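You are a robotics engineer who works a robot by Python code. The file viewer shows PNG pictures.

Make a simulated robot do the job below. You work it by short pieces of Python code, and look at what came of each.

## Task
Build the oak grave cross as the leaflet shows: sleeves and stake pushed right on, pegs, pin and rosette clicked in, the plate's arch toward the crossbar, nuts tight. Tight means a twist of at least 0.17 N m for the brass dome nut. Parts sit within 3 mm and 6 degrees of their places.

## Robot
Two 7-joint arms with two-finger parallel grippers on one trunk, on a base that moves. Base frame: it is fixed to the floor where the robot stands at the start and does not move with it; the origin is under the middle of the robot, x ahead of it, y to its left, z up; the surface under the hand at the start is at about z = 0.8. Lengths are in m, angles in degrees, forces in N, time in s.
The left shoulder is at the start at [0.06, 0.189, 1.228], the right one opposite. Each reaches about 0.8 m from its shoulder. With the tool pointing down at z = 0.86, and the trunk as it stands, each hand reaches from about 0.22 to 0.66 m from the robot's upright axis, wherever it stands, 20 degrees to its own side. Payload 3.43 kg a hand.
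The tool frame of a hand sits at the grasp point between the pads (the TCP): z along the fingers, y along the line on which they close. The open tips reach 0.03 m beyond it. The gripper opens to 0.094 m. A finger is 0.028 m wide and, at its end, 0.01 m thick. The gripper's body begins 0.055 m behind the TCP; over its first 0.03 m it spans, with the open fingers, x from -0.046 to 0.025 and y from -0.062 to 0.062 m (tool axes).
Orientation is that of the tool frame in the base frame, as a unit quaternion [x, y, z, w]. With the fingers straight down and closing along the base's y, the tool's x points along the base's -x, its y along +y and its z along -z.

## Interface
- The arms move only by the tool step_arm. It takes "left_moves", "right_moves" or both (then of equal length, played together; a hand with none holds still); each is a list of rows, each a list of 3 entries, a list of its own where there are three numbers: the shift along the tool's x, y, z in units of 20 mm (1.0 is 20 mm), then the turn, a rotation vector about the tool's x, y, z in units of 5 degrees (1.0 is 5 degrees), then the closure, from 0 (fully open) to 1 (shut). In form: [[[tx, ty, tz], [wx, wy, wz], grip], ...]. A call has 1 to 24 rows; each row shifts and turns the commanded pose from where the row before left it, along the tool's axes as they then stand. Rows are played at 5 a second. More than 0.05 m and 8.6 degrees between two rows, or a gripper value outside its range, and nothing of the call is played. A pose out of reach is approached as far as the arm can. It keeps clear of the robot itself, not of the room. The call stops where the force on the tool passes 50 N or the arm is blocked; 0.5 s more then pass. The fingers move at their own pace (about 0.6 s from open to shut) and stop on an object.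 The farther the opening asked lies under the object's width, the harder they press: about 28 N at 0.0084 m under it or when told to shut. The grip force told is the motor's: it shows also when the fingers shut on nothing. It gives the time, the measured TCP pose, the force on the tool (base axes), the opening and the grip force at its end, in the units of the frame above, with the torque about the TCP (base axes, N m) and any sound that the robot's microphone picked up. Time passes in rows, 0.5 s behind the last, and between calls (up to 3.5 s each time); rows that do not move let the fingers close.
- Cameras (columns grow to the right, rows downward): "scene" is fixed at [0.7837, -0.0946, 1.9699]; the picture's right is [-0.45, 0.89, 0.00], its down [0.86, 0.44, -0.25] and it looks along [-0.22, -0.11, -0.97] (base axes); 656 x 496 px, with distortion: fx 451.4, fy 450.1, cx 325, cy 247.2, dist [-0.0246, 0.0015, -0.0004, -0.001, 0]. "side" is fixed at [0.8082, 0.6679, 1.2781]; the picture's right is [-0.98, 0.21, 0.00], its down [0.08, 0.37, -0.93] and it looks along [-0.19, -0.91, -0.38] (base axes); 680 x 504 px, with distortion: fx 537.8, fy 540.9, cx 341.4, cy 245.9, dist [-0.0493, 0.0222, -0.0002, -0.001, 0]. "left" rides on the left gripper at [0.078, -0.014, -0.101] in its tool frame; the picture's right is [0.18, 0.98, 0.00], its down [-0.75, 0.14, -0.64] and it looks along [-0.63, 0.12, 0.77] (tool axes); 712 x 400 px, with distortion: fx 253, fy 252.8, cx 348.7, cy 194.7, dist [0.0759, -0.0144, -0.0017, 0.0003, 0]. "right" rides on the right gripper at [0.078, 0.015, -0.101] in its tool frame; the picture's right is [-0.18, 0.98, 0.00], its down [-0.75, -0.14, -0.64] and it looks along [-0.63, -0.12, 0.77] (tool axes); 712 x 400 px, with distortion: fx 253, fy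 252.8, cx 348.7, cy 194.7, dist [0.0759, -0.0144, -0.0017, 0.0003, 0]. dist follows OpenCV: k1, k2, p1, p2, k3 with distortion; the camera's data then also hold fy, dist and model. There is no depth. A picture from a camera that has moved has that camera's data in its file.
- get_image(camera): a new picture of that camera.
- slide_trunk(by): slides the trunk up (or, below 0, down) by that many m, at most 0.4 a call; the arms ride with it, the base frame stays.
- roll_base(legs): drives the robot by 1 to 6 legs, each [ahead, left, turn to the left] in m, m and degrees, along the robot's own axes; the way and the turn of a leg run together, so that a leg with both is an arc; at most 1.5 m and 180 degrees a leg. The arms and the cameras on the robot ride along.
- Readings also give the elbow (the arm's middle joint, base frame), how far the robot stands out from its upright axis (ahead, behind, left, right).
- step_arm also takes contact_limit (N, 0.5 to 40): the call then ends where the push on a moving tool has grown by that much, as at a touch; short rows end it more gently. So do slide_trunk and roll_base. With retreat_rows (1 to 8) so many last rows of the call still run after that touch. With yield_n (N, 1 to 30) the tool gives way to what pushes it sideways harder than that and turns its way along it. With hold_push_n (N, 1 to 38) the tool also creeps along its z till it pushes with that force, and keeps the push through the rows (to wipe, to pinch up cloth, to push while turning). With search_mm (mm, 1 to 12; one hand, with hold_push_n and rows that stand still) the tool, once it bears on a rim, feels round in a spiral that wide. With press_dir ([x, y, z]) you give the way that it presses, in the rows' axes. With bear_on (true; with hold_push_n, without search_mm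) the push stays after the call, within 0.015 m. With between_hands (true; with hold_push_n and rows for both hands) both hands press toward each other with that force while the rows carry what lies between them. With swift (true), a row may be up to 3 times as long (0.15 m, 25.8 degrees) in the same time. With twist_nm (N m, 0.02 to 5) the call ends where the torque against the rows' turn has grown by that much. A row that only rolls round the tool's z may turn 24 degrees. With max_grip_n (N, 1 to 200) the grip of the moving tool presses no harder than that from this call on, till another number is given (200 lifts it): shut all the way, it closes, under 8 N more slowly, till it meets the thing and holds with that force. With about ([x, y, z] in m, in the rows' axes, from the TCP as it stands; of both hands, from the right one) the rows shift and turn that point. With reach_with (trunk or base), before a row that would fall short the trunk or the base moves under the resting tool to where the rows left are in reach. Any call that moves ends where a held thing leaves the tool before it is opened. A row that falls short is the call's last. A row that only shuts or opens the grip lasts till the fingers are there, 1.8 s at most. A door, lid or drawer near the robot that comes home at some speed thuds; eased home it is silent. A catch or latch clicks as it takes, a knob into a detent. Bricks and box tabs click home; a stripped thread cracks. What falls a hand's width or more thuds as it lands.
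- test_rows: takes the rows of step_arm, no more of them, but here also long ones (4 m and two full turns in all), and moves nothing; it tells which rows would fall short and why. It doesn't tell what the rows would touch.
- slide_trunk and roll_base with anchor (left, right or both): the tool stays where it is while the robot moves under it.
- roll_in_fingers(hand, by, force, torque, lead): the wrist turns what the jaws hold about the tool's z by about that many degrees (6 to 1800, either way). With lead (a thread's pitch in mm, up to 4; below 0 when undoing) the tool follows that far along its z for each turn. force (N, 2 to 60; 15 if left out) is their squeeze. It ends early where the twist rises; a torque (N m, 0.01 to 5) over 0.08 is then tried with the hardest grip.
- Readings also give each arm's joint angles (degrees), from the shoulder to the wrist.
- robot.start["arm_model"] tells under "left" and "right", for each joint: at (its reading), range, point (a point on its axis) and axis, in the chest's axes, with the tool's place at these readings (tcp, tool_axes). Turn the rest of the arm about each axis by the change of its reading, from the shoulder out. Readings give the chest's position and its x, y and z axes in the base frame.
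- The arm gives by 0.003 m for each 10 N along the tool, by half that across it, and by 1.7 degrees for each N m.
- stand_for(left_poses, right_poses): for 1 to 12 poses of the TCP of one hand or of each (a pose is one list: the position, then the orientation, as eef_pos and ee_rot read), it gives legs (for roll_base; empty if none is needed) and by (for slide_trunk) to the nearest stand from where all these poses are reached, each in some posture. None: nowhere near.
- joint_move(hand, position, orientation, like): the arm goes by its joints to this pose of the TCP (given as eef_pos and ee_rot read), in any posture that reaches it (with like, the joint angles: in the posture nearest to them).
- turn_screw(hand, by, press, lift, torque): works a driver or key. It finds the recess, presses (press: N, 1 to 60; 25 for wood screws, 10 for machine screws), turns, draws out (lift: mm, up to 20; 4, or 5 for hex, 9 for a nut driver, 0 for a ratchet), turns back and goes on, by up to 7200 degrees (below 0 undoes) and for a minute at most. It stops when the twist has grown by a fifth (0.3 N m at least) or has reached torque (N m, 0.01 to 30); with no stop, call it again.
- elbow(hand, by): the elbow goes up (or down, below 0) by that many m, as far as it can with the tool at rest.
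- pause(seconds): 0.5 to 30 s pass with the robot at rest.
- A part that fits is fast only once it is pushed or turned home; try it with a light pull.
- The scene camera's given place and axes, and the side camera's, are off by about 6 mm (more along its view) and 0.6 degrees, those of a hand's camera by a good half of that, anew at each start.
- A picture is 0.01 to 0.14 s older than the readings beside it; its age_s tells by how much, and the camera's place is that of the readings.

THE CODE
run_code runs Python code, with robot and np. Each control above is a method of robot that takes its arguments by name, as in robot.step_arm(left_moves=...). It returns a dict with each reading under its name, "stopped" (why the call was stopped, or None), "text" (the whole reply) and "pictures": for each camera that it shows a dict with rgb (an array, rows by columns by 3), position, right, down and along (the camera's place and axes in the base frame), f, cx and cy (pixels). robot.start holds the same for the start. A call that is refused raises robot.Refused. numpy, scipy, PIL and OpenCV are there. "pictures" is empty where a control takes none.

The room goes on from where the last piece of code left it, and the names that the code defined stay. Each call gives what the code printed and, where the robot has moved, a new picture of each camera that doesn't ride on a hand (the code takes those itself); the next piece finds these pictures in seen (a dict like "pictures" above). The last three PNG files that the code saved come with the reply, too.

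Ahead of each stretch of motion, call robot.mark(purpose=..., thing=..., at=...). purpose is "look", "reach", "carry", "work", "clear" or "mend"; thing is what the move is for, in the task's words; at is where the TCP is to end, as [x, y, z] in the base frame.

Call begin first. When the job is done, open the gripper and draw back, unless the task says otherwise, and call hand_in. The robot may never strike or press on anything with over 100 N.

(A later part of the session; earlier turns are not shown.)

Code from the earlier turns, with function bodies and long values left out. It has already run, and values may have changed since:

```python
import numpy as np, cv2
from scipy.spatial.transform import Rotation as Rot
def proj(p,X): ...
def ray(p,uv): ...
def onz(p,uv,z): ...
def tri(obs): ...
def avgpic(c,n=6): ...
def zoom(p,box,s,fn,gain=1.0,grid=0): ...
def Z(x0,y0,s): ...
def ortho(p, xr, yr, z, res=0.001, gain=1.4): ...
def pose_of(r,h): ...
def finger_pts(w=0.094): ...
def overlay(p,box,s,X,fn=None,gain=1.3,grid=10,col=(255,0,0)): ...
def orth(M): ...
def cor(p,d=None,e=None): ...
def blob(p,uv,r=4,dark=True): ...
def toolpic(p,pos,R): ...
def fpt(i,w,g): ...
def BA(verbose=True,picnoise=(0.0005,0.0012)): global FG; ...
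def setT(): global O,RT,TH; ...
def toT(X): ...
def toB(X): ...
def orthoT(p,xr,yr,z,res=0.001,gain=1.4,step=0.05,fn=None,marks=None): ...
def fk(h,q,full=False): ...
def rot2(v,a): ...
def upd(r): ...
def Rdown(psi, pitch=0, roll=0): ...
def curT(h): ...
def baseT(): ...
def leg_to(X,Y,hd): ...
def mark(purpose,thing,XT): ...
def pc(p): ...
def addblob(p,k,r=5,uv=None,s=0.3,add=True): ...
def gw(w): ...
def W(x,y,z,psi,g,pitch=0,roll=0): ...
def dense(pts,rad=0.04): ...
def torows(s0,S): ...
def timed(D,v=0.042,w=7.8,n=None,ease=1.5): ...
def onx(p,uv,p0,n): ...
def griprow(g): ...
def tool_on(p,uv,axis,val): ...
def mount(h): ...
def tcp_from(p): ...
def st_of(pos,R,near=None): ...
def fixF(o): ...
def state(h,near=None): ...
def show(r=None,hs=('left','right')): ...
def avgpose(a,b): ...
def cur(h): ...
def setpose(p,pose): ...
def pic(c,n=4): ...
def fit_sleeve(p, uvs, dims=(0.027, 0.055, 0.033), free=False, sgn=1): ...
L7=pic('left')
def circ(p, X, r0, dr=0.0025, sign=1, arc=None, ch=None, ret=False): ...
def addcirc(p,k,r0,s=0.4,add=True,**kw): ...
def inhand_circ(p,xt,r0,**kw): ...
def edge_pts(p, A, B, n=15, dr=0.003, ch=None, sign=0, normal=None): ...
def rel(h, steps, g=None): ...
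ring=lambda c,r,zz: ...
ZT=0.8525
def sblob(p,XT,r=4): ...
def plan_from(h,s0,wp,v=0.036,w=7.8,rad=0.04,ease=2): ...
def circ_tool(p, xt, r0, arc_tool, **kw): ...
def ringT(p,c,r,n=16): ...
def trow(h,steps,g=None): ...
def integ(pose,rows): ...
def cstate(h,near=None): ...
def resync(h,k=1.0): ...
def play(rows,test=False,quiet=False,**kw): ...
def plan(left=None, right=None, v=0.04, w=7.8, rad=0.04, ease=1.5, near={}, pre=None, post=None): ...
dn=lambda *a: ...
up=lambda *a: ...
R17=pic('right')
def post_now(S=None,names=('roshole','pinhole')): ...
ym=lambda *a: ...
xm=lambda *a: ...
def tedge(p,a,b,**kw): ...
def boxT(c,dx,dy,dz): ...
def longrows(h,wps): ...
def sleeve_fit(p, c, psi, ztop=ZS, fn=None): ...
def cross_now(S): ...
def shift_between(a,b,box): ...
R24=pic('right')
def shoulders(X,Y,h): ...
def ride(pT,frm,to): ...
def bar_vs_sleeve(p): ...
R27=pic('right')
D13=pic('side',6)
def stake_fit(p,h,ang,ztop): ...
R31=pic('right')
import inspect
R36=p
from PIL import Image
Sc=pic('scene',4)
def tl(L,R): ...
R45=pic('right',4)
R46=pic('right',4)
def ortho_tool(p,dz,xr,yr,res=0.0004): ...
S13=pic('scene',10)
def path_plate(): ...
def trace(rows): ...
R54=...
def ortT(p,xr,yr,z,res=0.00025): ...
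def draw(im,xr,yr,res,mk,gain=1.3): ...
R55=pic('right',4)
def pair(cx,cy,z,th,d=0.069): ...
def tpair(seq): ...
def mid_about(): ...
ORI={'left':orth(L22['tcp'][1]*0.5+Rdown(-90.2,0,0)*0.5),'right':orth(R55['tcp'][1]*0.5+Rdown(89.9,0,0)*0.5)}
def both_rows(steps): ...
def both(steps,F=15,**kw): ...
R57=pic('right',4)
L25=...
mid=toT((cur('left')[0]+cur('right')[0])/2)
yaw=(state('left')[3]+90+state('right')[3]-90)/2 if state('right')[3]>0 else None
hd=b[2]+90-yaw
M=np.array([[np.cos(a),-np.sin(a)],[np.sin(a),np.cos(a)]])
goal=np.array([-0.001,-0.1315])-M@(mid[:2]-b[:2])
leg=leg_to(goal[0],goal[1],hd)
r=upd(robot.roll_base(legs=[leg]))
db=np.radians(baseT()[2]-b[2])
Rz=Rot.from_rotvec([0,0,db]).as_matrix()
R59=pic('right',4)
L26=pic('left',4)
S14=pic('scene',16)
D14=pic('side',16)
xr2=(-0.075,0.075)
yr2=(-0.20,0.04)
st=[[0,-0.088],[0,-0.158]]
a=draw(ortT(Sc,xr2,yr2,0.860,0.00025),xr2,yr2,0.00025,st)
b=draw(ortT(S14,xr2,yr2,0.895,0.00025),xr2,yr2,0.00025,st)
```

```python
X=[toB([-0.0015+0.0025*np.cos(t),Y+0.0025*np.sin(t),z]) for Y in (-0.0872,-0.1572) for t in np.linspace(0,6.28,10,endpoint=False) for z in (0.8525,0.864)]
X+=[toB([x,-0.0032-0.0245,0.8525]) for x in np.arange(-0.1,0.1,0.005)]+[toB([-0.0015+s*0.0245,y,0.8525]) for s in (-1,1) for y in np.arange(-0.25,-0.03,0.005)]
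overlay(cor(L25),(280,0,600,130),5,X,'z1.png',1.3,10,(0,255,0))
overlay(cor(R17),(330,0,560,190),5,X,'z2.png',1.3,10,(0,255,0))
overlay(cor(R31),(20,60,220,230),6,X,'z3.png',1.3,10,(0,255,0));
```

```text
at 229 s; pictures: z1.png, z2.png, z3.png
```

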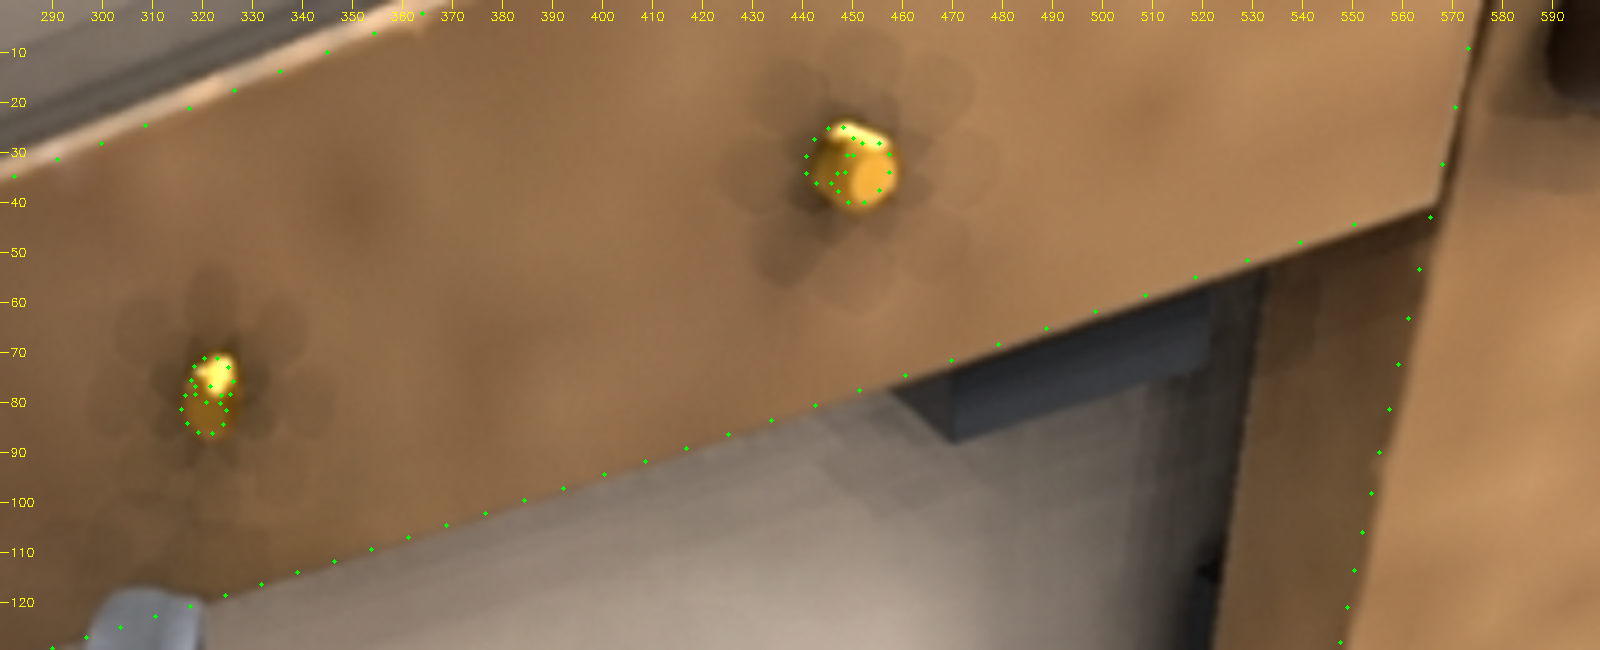

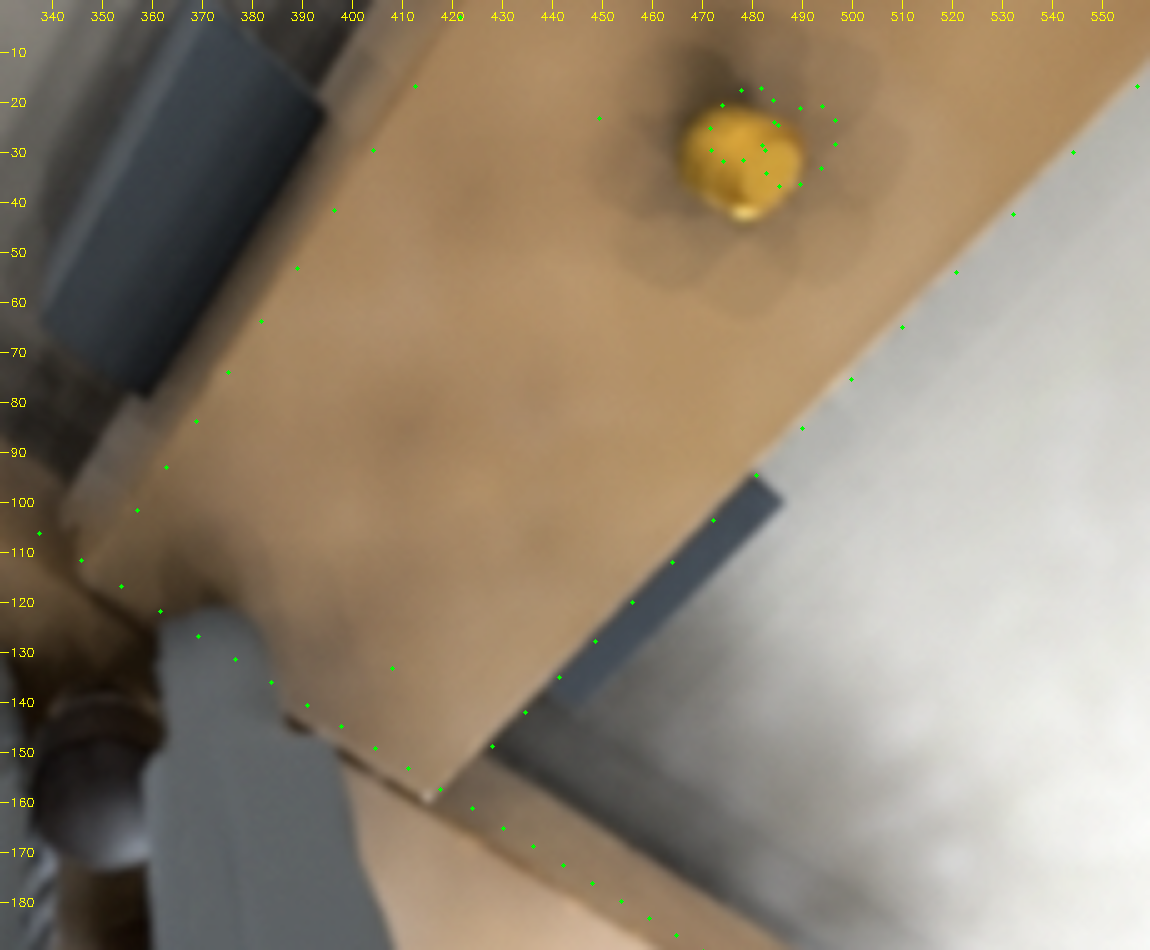

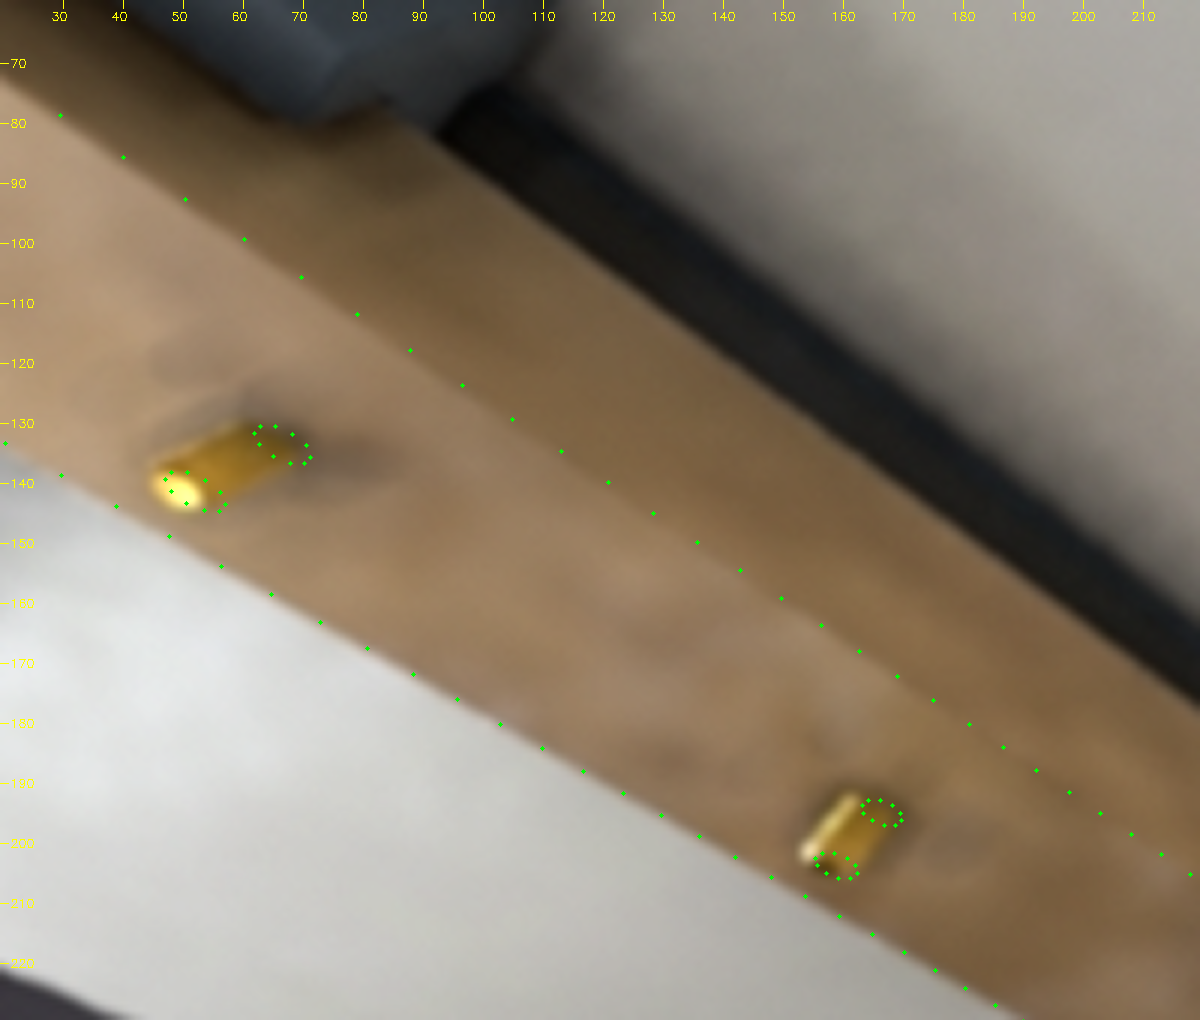

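```python
def cblob(p,uv0,ch,r=3.2,bg=(3.5,5.0)):
    g=p['rgb'].astype(float)@np.array(ch,float); uv=np.array(uv0,float)
    for it in range(6):
        x0,y0=int(uv[0])-7,int(uv[1])-7; yy,xx=np.mgrid[y0:y0+16,x0:x0+16]; G=g[y0:y0+16,x0:x0+16]; d=np.hypot(xx-uv[0],yy-uv[1])
        m=(d>bg[0])&(d<bg[1]); A=np.c_[np.ones(m.sum()),xx[m]-uv[0],yy[m]-uv[1]]; k=np.linalg.lstsq(A,G[m],rcond=None)[0]
        w=np.clip(G-(k[0]+k[1]*(xx-uv[0])+k[2]*(yy-uv[1])),0,None)*np.clip(r+0.5-d,0,1)
        uv=np.array([(w*xx).sum(),(w*yy).sum()])/w.sum()
    return uv
qs=cor(S14)
for Y in (-0.0873,-0.1573):
    u0=proj(qs,toB([-0.0016,Y,0.861]))[0]
    for nm,p_ in (('Sc',Sc),):
        for ch in ([1,0,-1],[0,1,-1],[0.5,0.5,-1.5],[1,1,1]):
            uv=cblob(p_,u0,ch); print(Y,nm,ch,uv.round(2),toT(onz(qs,[uv],0.861)[0]).round(4))
def holes(S,z,guess):
    q=cor(S); return [toT(onz(q,[cblob(S,proj(q,toB([g[0],g[1],z]))[0],[-1,-1,-1],r=2.8,bg=(3.2,4.6))],z)[0]) for g in guess]
H=holes(S14,0.894,[(-0.0007,-0.0828),(0.0005,-0.153)]); print(np.round(H,4))
# post edges in the scene picture
for X in (-0.026,0.023):
    o,e=edge_pts(Sc,toB([X,-0.30,ZT]),toB([X,-0.075,ZT]),n=60,dr=0.005,ch=[1,0,-1]); print(X,X-o,e)
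qd=cor(D14)
uA=cblob(D14,(273.7,269),[-1,-1,-1],r=2.8,bg=(3.2,4.6)); print('side hole',uA,proj(qd,toB(H[0]+[0,0,0.001])))
g=D14['rgb'].astype(float)@np.array([0.5,0.5,-1.5])
for v in range(283,291):
    w=np.clip(g[v,272:282]-np.linspace(g[v,271:273].mean(),g[v,281:283].mean(),10),0,None); print(v,(w@np.arange(272,282)/w.sum()).round(2),w.sum().round(0))
print(proj(qd,toB([[-0.0017,-0.0873,z] for z in (0.8525,0.858,0.8645,0.895)])).round(2))
```

```text
-0.0873 Sc [1, 0, -1] [302.05 322.48] [-0.0018 -0.0869  0.861 ]
-0.0873 Sc [0, 1, -1] [302.02 322.42] [-0.0018 -0.0871  0.861 ]
-0.0873 Sc [0.5, 0.5, -1.5] [301.73 322.36] [-0.0011 -0.0874  0.861 ]
-0.0873 Sc [1, 1, 1] [302.57 322.79] [-0.0029 -0.0859  0.861 ]
-0.1573 Sc [1, 0, -1] [296.69 294.22] [-0.0022 -0.1569  0.861 ]
-0.1573 Sc [0, 1, -1] [296.75 294.31] [-0.0023 -0.1567  0.861 ]
-0.1573 Sc [0.5, 0.5, -1.5] [296.66 294.26] [-0.0021 -0.1569  0.861 ]
-0.1573 Sc [1, 1, 1] [297.01 294.52] [-0.0028 -0.156   0.861 ]
[[-0.0008 -0.0828  0.894 ]
 [ 0.0003 -0.1529  0.894 ]]
-0.026 [-0.02643888 -0.02643465] 0.0003971009197027128
0.023 [0.02335117 0.02363649] 0.00046614475961829967
side hole [273.82494005 269.04473198] [[273.61168604 268.88778164]]
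283 276.66 126.0
284 276.04 168.0
285 276.32 138.0
286 276.64 142.0
287 276.73 141.0
288 276.74 133.0
289 276.88 107.0
290 276.8 82.0
[[277.02 290.22]
 [276.88 287.42]
 [276.7  284.08]
 [275.87 268.19]]
at 229 s; pictures: none, as the robot has not moved
```

```python
mark('carry','plate',[0.068,-0.130,0.892])
d=np.array([-0.0015,-0.0041,-0.022,-0.9]); wts=[0.08,0.2,0.26,0.24,0.15,0.07]
r=both([tuple(d*w) for w in wts])
S15=pic('scene',16); D15=pic('side',16); R60=pic('right',4); L27=pic('left',4)
zp=toT((cur('left')[0]+cur('right')[0])/2)[2]-0.020
H=holes(S15,zp,[(-0.0016,-0.087),(-0.0016,-0.157)]); print(np.round(H,4))
a=zoom(D15,(250,255,310,305),14,None,1.3,5); b=zoom(S15,(275,280,330,330),14,None,1.2,5)
Image.fromarray(np.hstack([a,b])).save('z1.png')
print(shift_between(L26,L27,(325,190,380,225)))
```

```text
t 230.4 stopped: None
left [ -69.4 -132.8  890.6   -0.2    1.5    0.2] F [-16.4   1.8  -1.8] M [0.04 0.33 0.18] w 0.0425 gf 0.6 q [-28.8, 41.8, 29.2, 101.6, 0.9, 8.8, -0.5]
right [  66.9 -131.2  892.   179.6    0.8    0.6] F [16.3 -1.3 -0.1] M [-0.08 -0.36  0.05] w 0.0143 gf 0.2 q [-20.7, 48.6, 30.8, 73.6, -0.9, 26.0, -129.9]
base [-0.365 -0.32  28.324] chest z 1.2237
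TCP distance 0.1363 middle [-0.0013 -0.132   0.8913]
[[-0.002  -0.0874  0.8713]
 [-0.002  -0.1574  0.8713]]
(array([0.08, 0.13], dtype=float32), 0.989)
at 230 s; pictures: scene, side, z1.png
```

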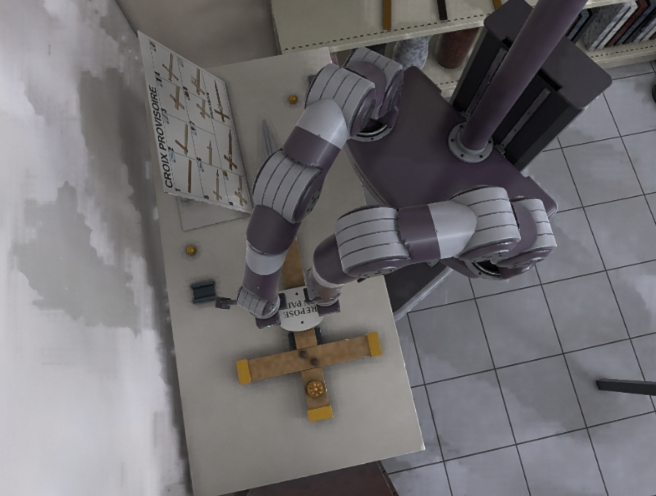

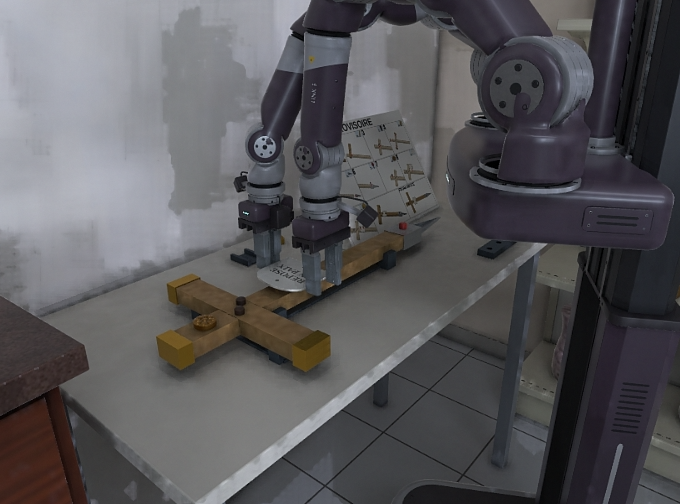

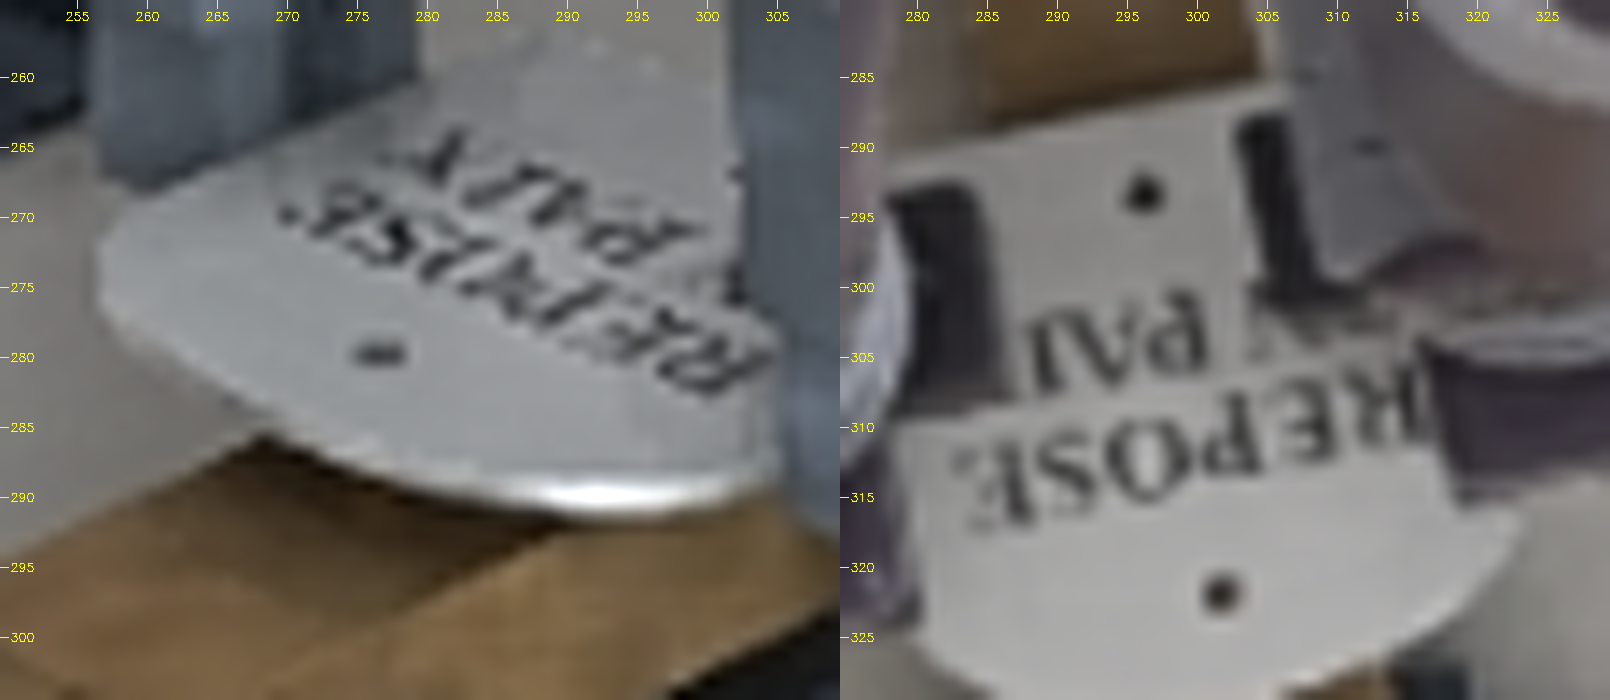

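```python
mark('carry','plate',[0.068,-0.131,0.876])
r=both([(0.00035,0.0003,-0.0015),(0,0,-0.002),(0,0,-0.0015),(0,0,-0.001),(0,0,0),(0,0,0)])
S16=pic('scene',16); D16=pic('side',16); L28=pic('left',4)
zp=toT((cur('left')[0]+cur('right')[0])/2)[2]-0.020
H=holes(S16,zp,[(-0.0016,-0.087),(-0.0016,-0.157)]); print(np.round(H,4))
a=zoom(D16,(250,255,310,305),14,None,1.3,5); b=zoom(S16,(275,280,330,330),14,None,1.2,5)
Image.fromarray(np.hstack([a,b])).save('z1.png')
print(shift_between(L27,L28,(325,190,380,225)),shift_between(S15,S16,(295,345,322,368)))
```

```text
t 232.1 stopped: None
left [ -68.2 -132.5  885.8   -0.3    1.4    0.2] F [-16.1   0.9  -0.7] M [0.05 0.33 0.09] w 0.0425 gf 1.2 q [-28.8, 42.9, 29.4, 100.8, 0.9, 8.3, -0.7]
right [  67.2 -131.1  886.8  179.6    0.8    0.5] F [15.6 -1.  -0.5] M [-0.01 -0.36  0.03] w 0.0143 gf 0.1 q [-20.6, 49.6, 30.8, 73.0, -0.9, 25.6, -129.9]
base [-0.365 -0.32  28.324] chest z 1.2237
TCP distance 0.1354 middle [-0.0005 -0.1318  0.8863]
mean F [-15.    1.2  -0.4] [14.6 -1.2 -0.6]
[[-0.0014 -0.0871  0.8663]
 [-0.0013 -0.157   0.8663]]
(array([-0.03,  0.07], dtype=float32), 0.998) (array([0.02, 0.  ], dtype=float32), 0.999)
at 232 s; pictures: scene, side, z1.png
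```

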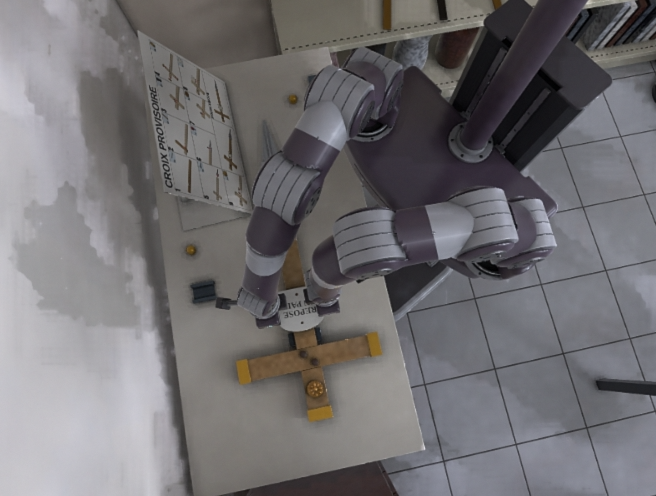

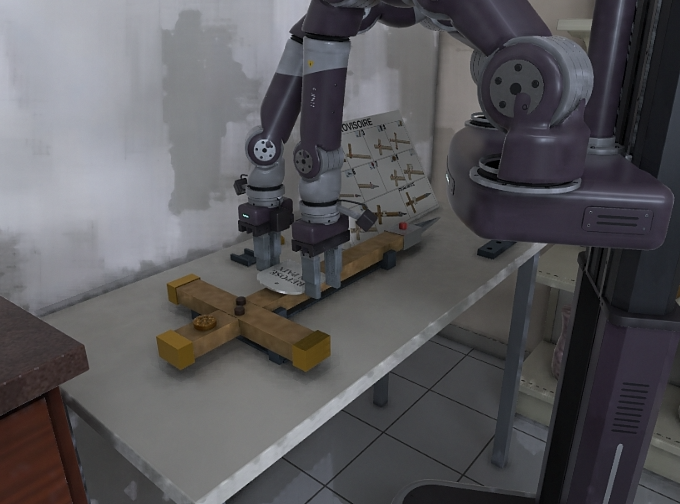

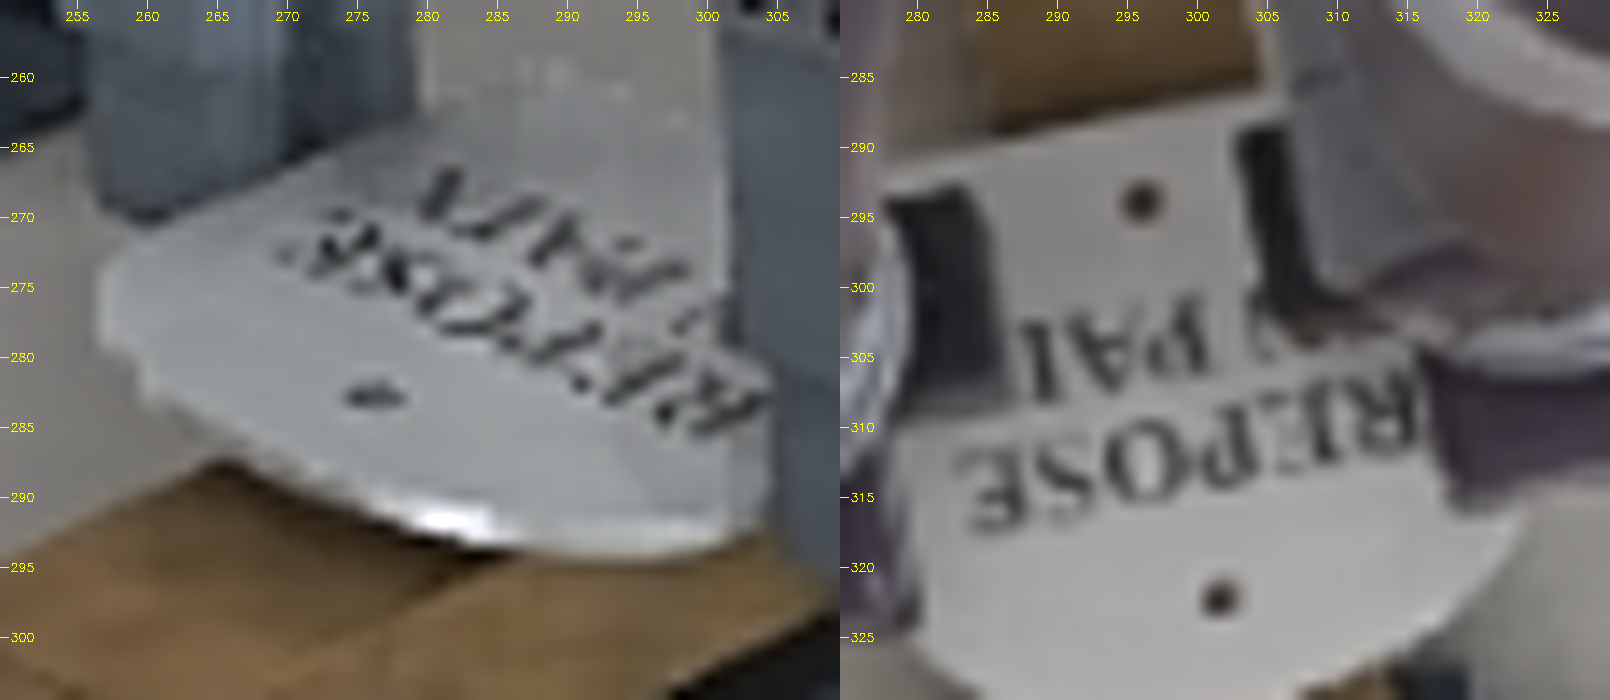

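```python
r=both([(-0.0001,0,-0.0015),(0,0,-0.0015),(0,0,0),(0,0,0)])
S17=pic('scene',12); D17=pic('side',12); L29=pic('left',4)
a=zoom(D17,(250,255,310,305),14,None,1.3,5); b=zoom(S17,(275,280,330,330),14,None,1.2,5)
Image.fromarray(np.hstack([a,b])).save('z1.png')
print(shift_between(L27,L29,(325,190,380,225)),shift_between(S15,S17,(295,345,322,368)))
```

```text
t 233.2 stopped: None
left [ -69.  -132.1  881.7   -0.2    1.5    0.2] F [-14.9   1.   -0.1] M [0.03 0.32 0.1 ] w 0.0425 gf 0.8 q [-28.7, 43.3, 29.5, 100.5, 1.0, 8.0, -0.8]
right [  66.6 -131.3  884.7  179.6    0.8    0.5] F [15.  -1.   0.2] M [-0.02 -0.38  0.03] w 0.0143 gf 0.7 q [-20.7, 50.1, 30.9, 72.6, -0.8, 25.4, -129.9]
base [-0.365 -0.32  28.324] chest z 1.2237
TCP distance 0.1357 middle [-0.0012 -0.1317  0.8832]
mean F [-14.7   1.3  -0.6] [15.3 -0.7 -0.6]
(array([-0.03,  0.07], dtype=float32), 0.998) (array([-0.01,  0.01], dtype=float32), 0.999)
at 233 s; pictures: scene, side, z1.png
```

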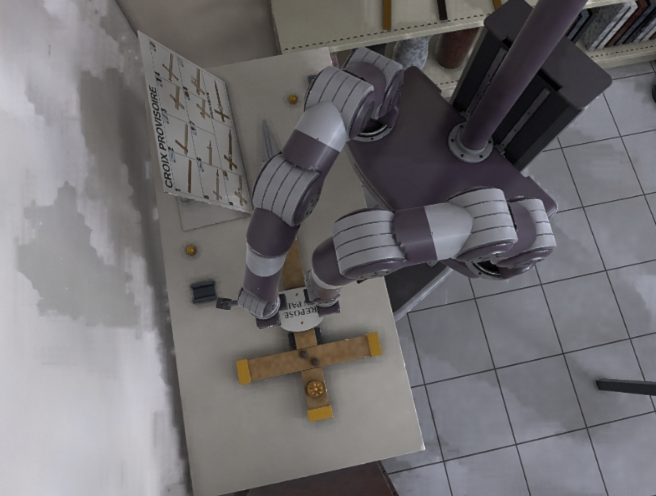

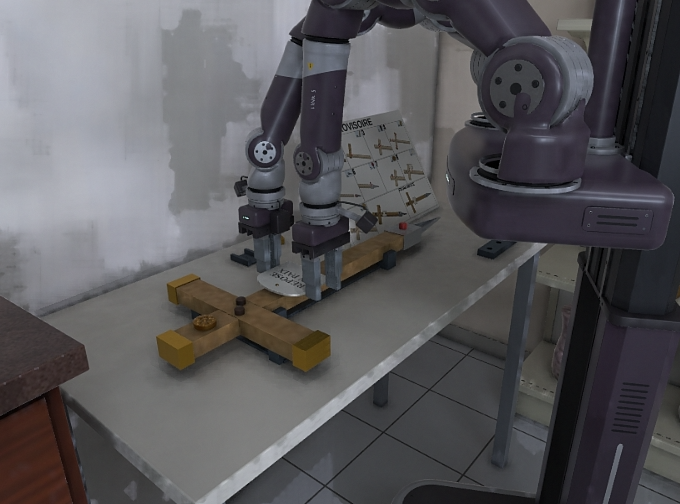

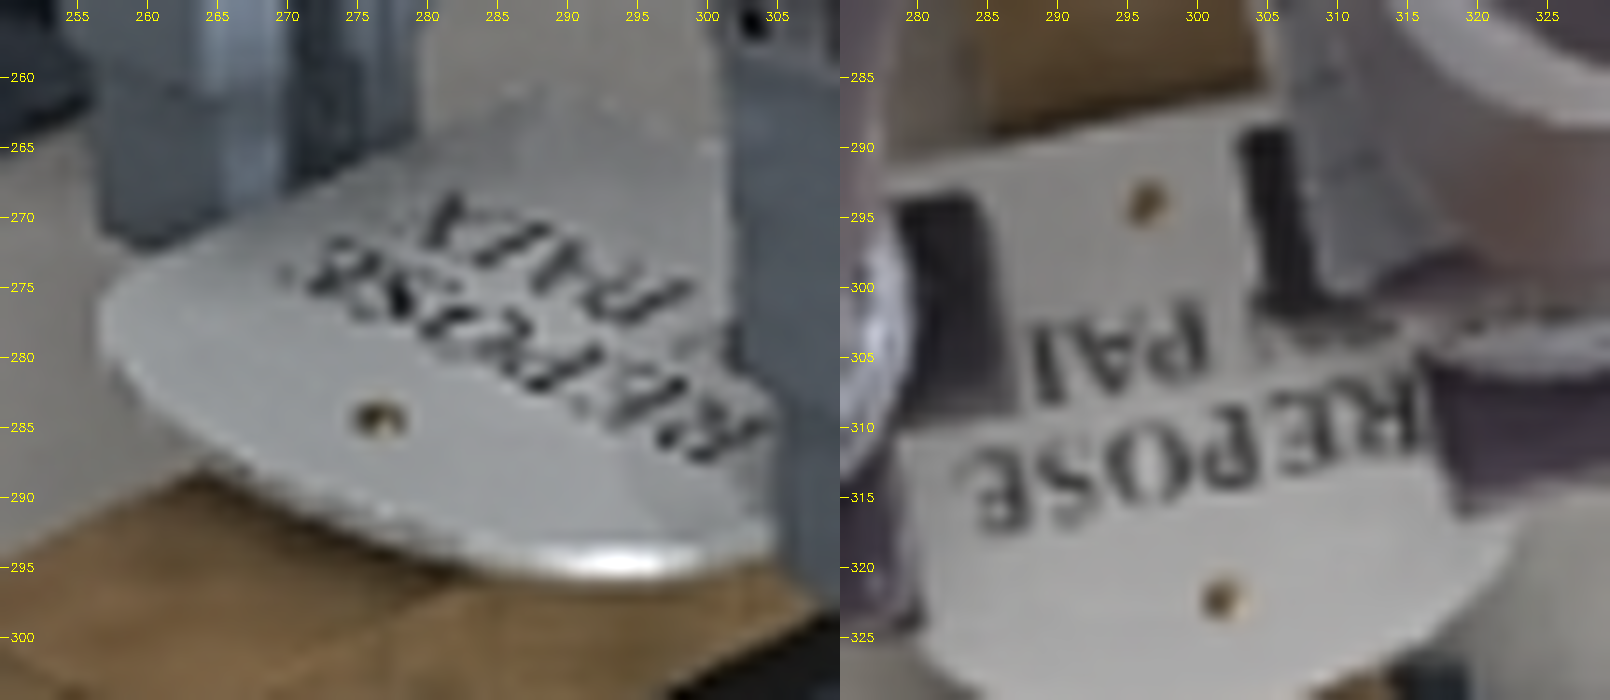

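```python
r=both([(0,0,-0.002),(0,0,-0.0025),(0,0,-0.002),(0,0,-0.0015),(0,0,0),(0,0,0)])
S18=pic('scene',12); D18=pic('side',12); L30=pic('left',4)
a=zoom(D18,(250,255,310,305),14,None,1.3,5); b=zoom(S18,(275,280,330,330),14,None,1.2,5)
Image.fromarray(np.hstack([a,b])).save('z1.png')
print(shift_between(L27,L30,(325,190,380,225)),shift_between(S15,S18,(295,345,322,368)))
```

```text
t 234.5 stopped: None
left [ -68.8 -132.2  875.7   -0.2    1.2   -0.1] F [-16.5   4.1   5.2] M [0.07 0.29 0.23] w 0.0425 gf 1.1 q [-28.9, 44.4, 29.8, 99.7, -1.0, 7.1, 1.3]
right [  67.5 -130.9  876.   179.7    0.8    0.6] F [15.4 -2.6  1.4] M [-0.   -0.28  0.08] w 0.0143 gf 0.4 q [-20.6, 51.4, 30.8, 71.7, -0.7, 25.0, -130.1]
base [-0.365 -0.32  28.324] chest z 1.2231
TCP distance 0.1364 middle [-0.0007 -0.1316  0.8759]
mean F [-15.7   3.7   4.4] [15.1 -2.5  1.6]
(array([ 0.01, -0.27], dtype=float32), 0.981) (array([ 0.  , -0.01], dtype=float32), 0.999)
at 235 s; pictures: scene, side, z1.png
```

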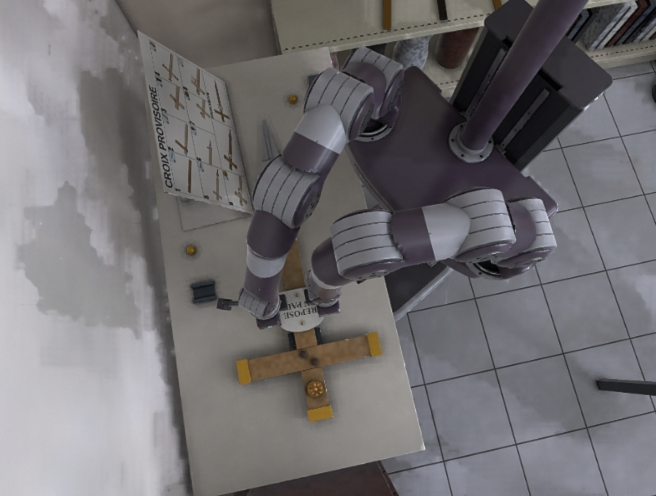

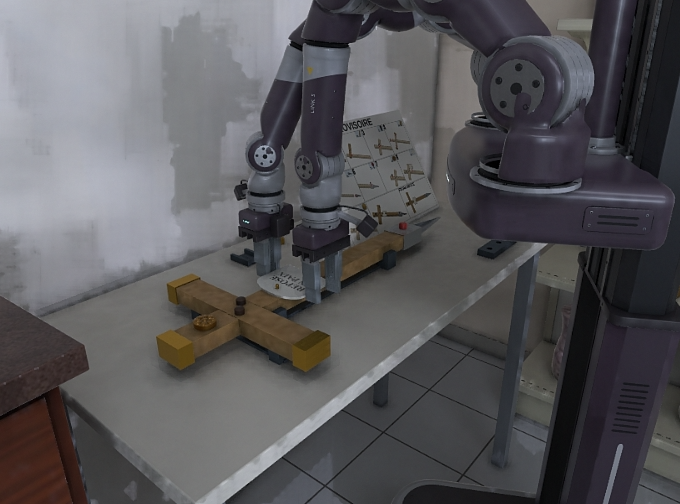

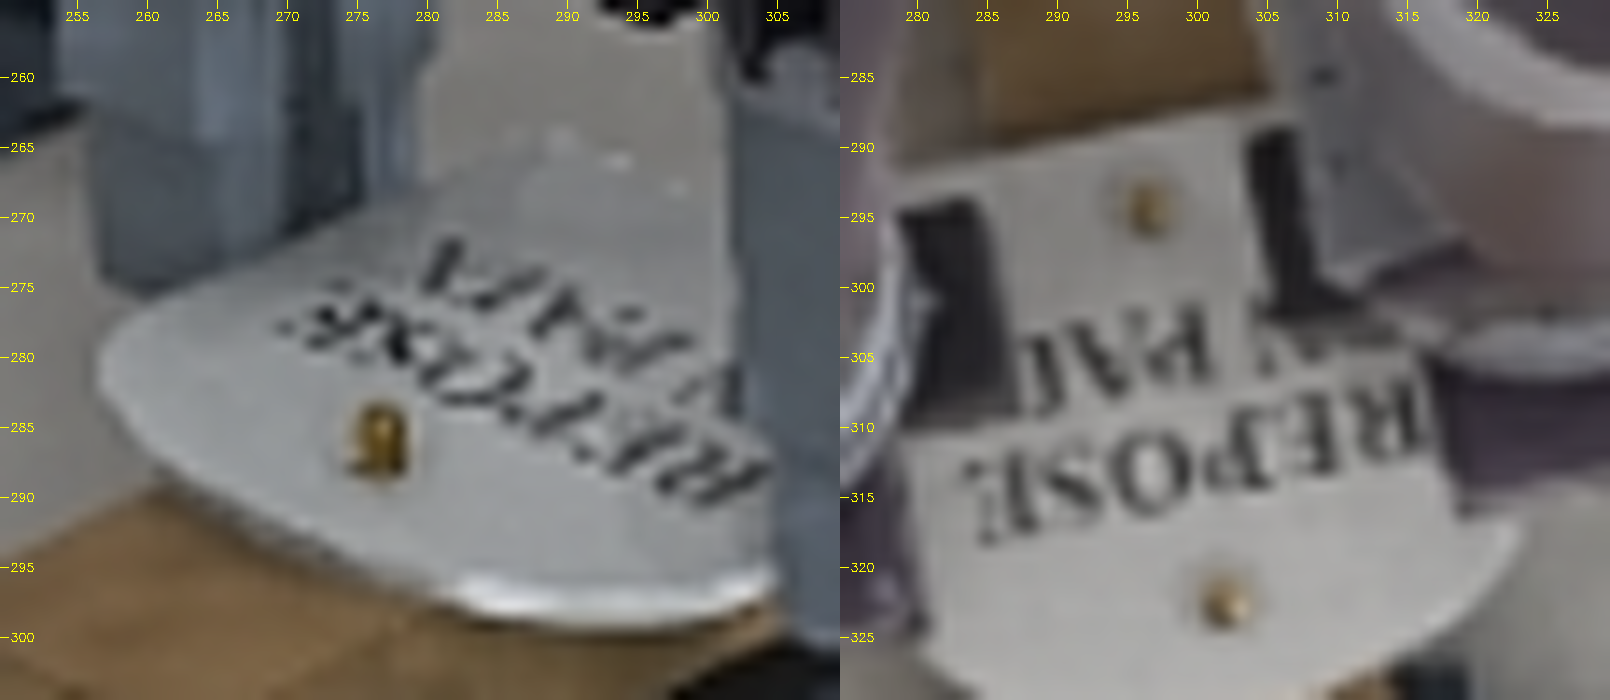

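```python
NA=np.array([-0.094,-0.724,0.811]); NB=np.array([0.253,-0.339,0.811])
ims=[]
for p_,N in ((R54,NB),(R55,NB),(R57,NB),(R36,NA),(R45,NA),(R46,NA)):
    q=cor(p_); uv=proj(q,toB(N))[0]; b=[int(uv[0])-40,int(uv[1])-40,int(uv[0])+40,int(uv[1])+40]
    if b[1]<0: b[3]-=b[1]; b[1]=0
    X=[toB([N[0]+0.012*np.cos(t),N[1]+0.012*np.sin(t),z]) for t in np.linspace(0,6.28,12,endpoint=False) for z in (0.801,)]+[toB([N[0],N[1],0.821])]
    ims.append(overlay(q,b,6,X,None,1.3,10,(0,255,0)))
Image.fromarray(np.vstack([np.hstack(ims[:3]),np.hstack(ims[3:])])).save('z1.png')
for nm,p_ in [(k,v) for k,v in globals().items() if isinstance(v,dict) and 'rgb' in v and k[0] in 'RL' and k[1:].isdigit()]:
    q=cor(p_)
    for n_,N in (('A',NA),('B',NB)):
        Xs=toB(N); d=Xs-np.array(q['position'])
        if d@np.array(q['along'])>0.02:
            uv=proj(q,Xs)[0]
            if 10<uv[0]<700 and 10<uv[1]<390 and (uv[1]<215 or uv[0]<130 or uv[0]>610) and np.linalg.norm(d)<0.45: print(nm,n_,uv.round(0),np.linalg.norm(d).round(2),np.degrees(np.arcsin(-d[2]/np.linalg.norm(d))).round(0))
```

```text
R1 A [283.  74.] 0.36 71.0
L2 B [ 98. 237.] 0.39 29.0
L3 B [ 44. 289.] 0.36 21.0
L4 B [ 55. 280.] 0.37 22.0
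L6 B [ 65. 283.] 0.37 21.0
L7 B [ 80. 269.] 0.38 23.0
R23 B [500. 110.] 0.22 48.0
R24 B [518. 152.] 0.19 40.0
R25 B [ 21. 174.] 0.42 29.0
R27 B [ 33. 260.] 0.42 20.0
R31 B [500. 166.] 0.3 46.0
R35 A [460. 129.] 0.21 56.0
R36 A [460. 129.] 0.21 56.0
R37 A [477. 147.] 0.19 51.0
R38 A [476. 145.] 0.19 51.0
R39 A [459. 122.] 0.21 57.0
R45 A [484.  34.] 0.18 65.0
R46 A [503.  40.] 0.15 62.0
R47 A [504.  41.] 0.16 61.0
R48 A [473.  28.] 0.19 66.0
R54 B [289.  66.] 0.16 72.0
R55 B [273.  74.] 0.13 69.0
R56 B [263.  63.] 0.13 70.0
R57 B [268.  35.] 0.15 73.0
at 235 s; pictures: z1.png
```

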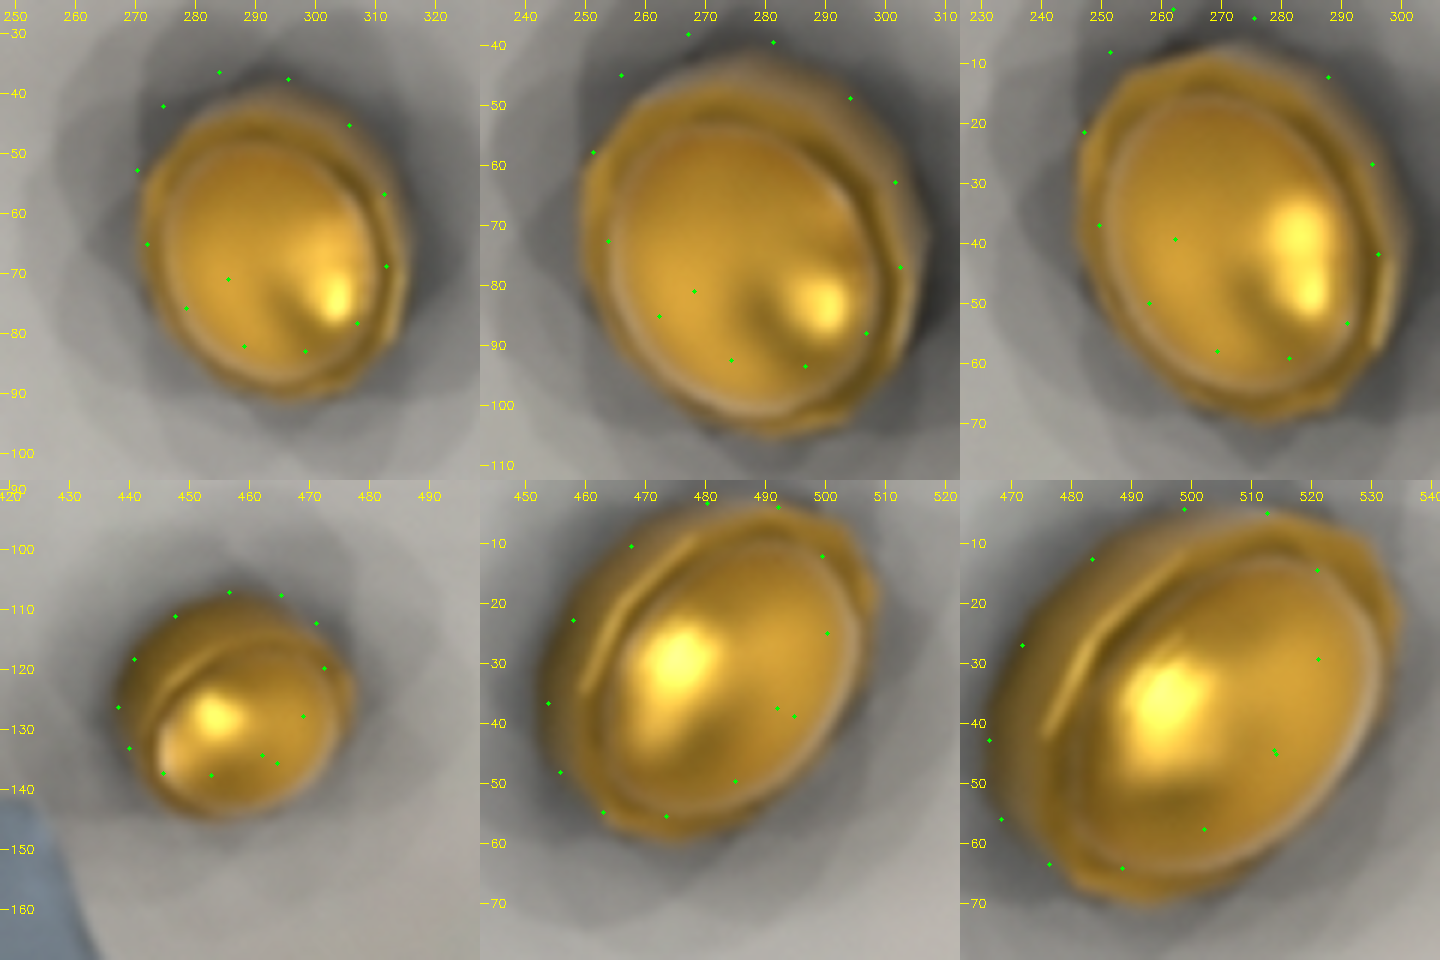

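```python
ims=[]
for p_,N in ((R54,NB),(R55,NB),(R57,NB),(R36,NA),(R45,NA),(R46,NA)):
    xr_=(N[0]-0.025,N[0]+0.025); yr_=(N[1]-0.025,N[1]+0.025)
    im=ortT(p_,xr_,yr_,0.813,0.0001)[:500,:500]
    ims.append(draw(im,xr_,yr_,0.0001,[[N[0]+0.013*np.cos(t),N[1]+0.013*np.sin(t)] for t in np.linspace(0,6.28,24,endpoint=False)]+[N[:2]]))
Image.fromarray(np.vstack([np.hstack(ims[:3]),np.hstack(ims[3:])])).save('z1.png')
ims=[]
for p_,N in ((R24,NB),(R27,NB),(L7,NB),(D13,NB)):
    q=cor(p_); uv=proj(q,toB(N))[0]; b=[int(uv[0])-25,int(uv[1])-25,int(uv[0])+25,int(uv[1])+25]
    X=[toB([N[0]+0.013*np.cos(t),N[1]+0.002+0.013*np.sin(t),z]) for t in np.linspace(0,6.28,12,endpoint=False) for z in (0.801,0.813)]+[toB([N[0],N[1]+0.002,0.821])]
    ims.append(overlay(q,b,9,X,None,1.3,10,(0,255,0)))
Image.fromarray(np.hstack(ims)).save('z2.png')
```

```text
at 235 s; pictures: z1.png, z2.png
```

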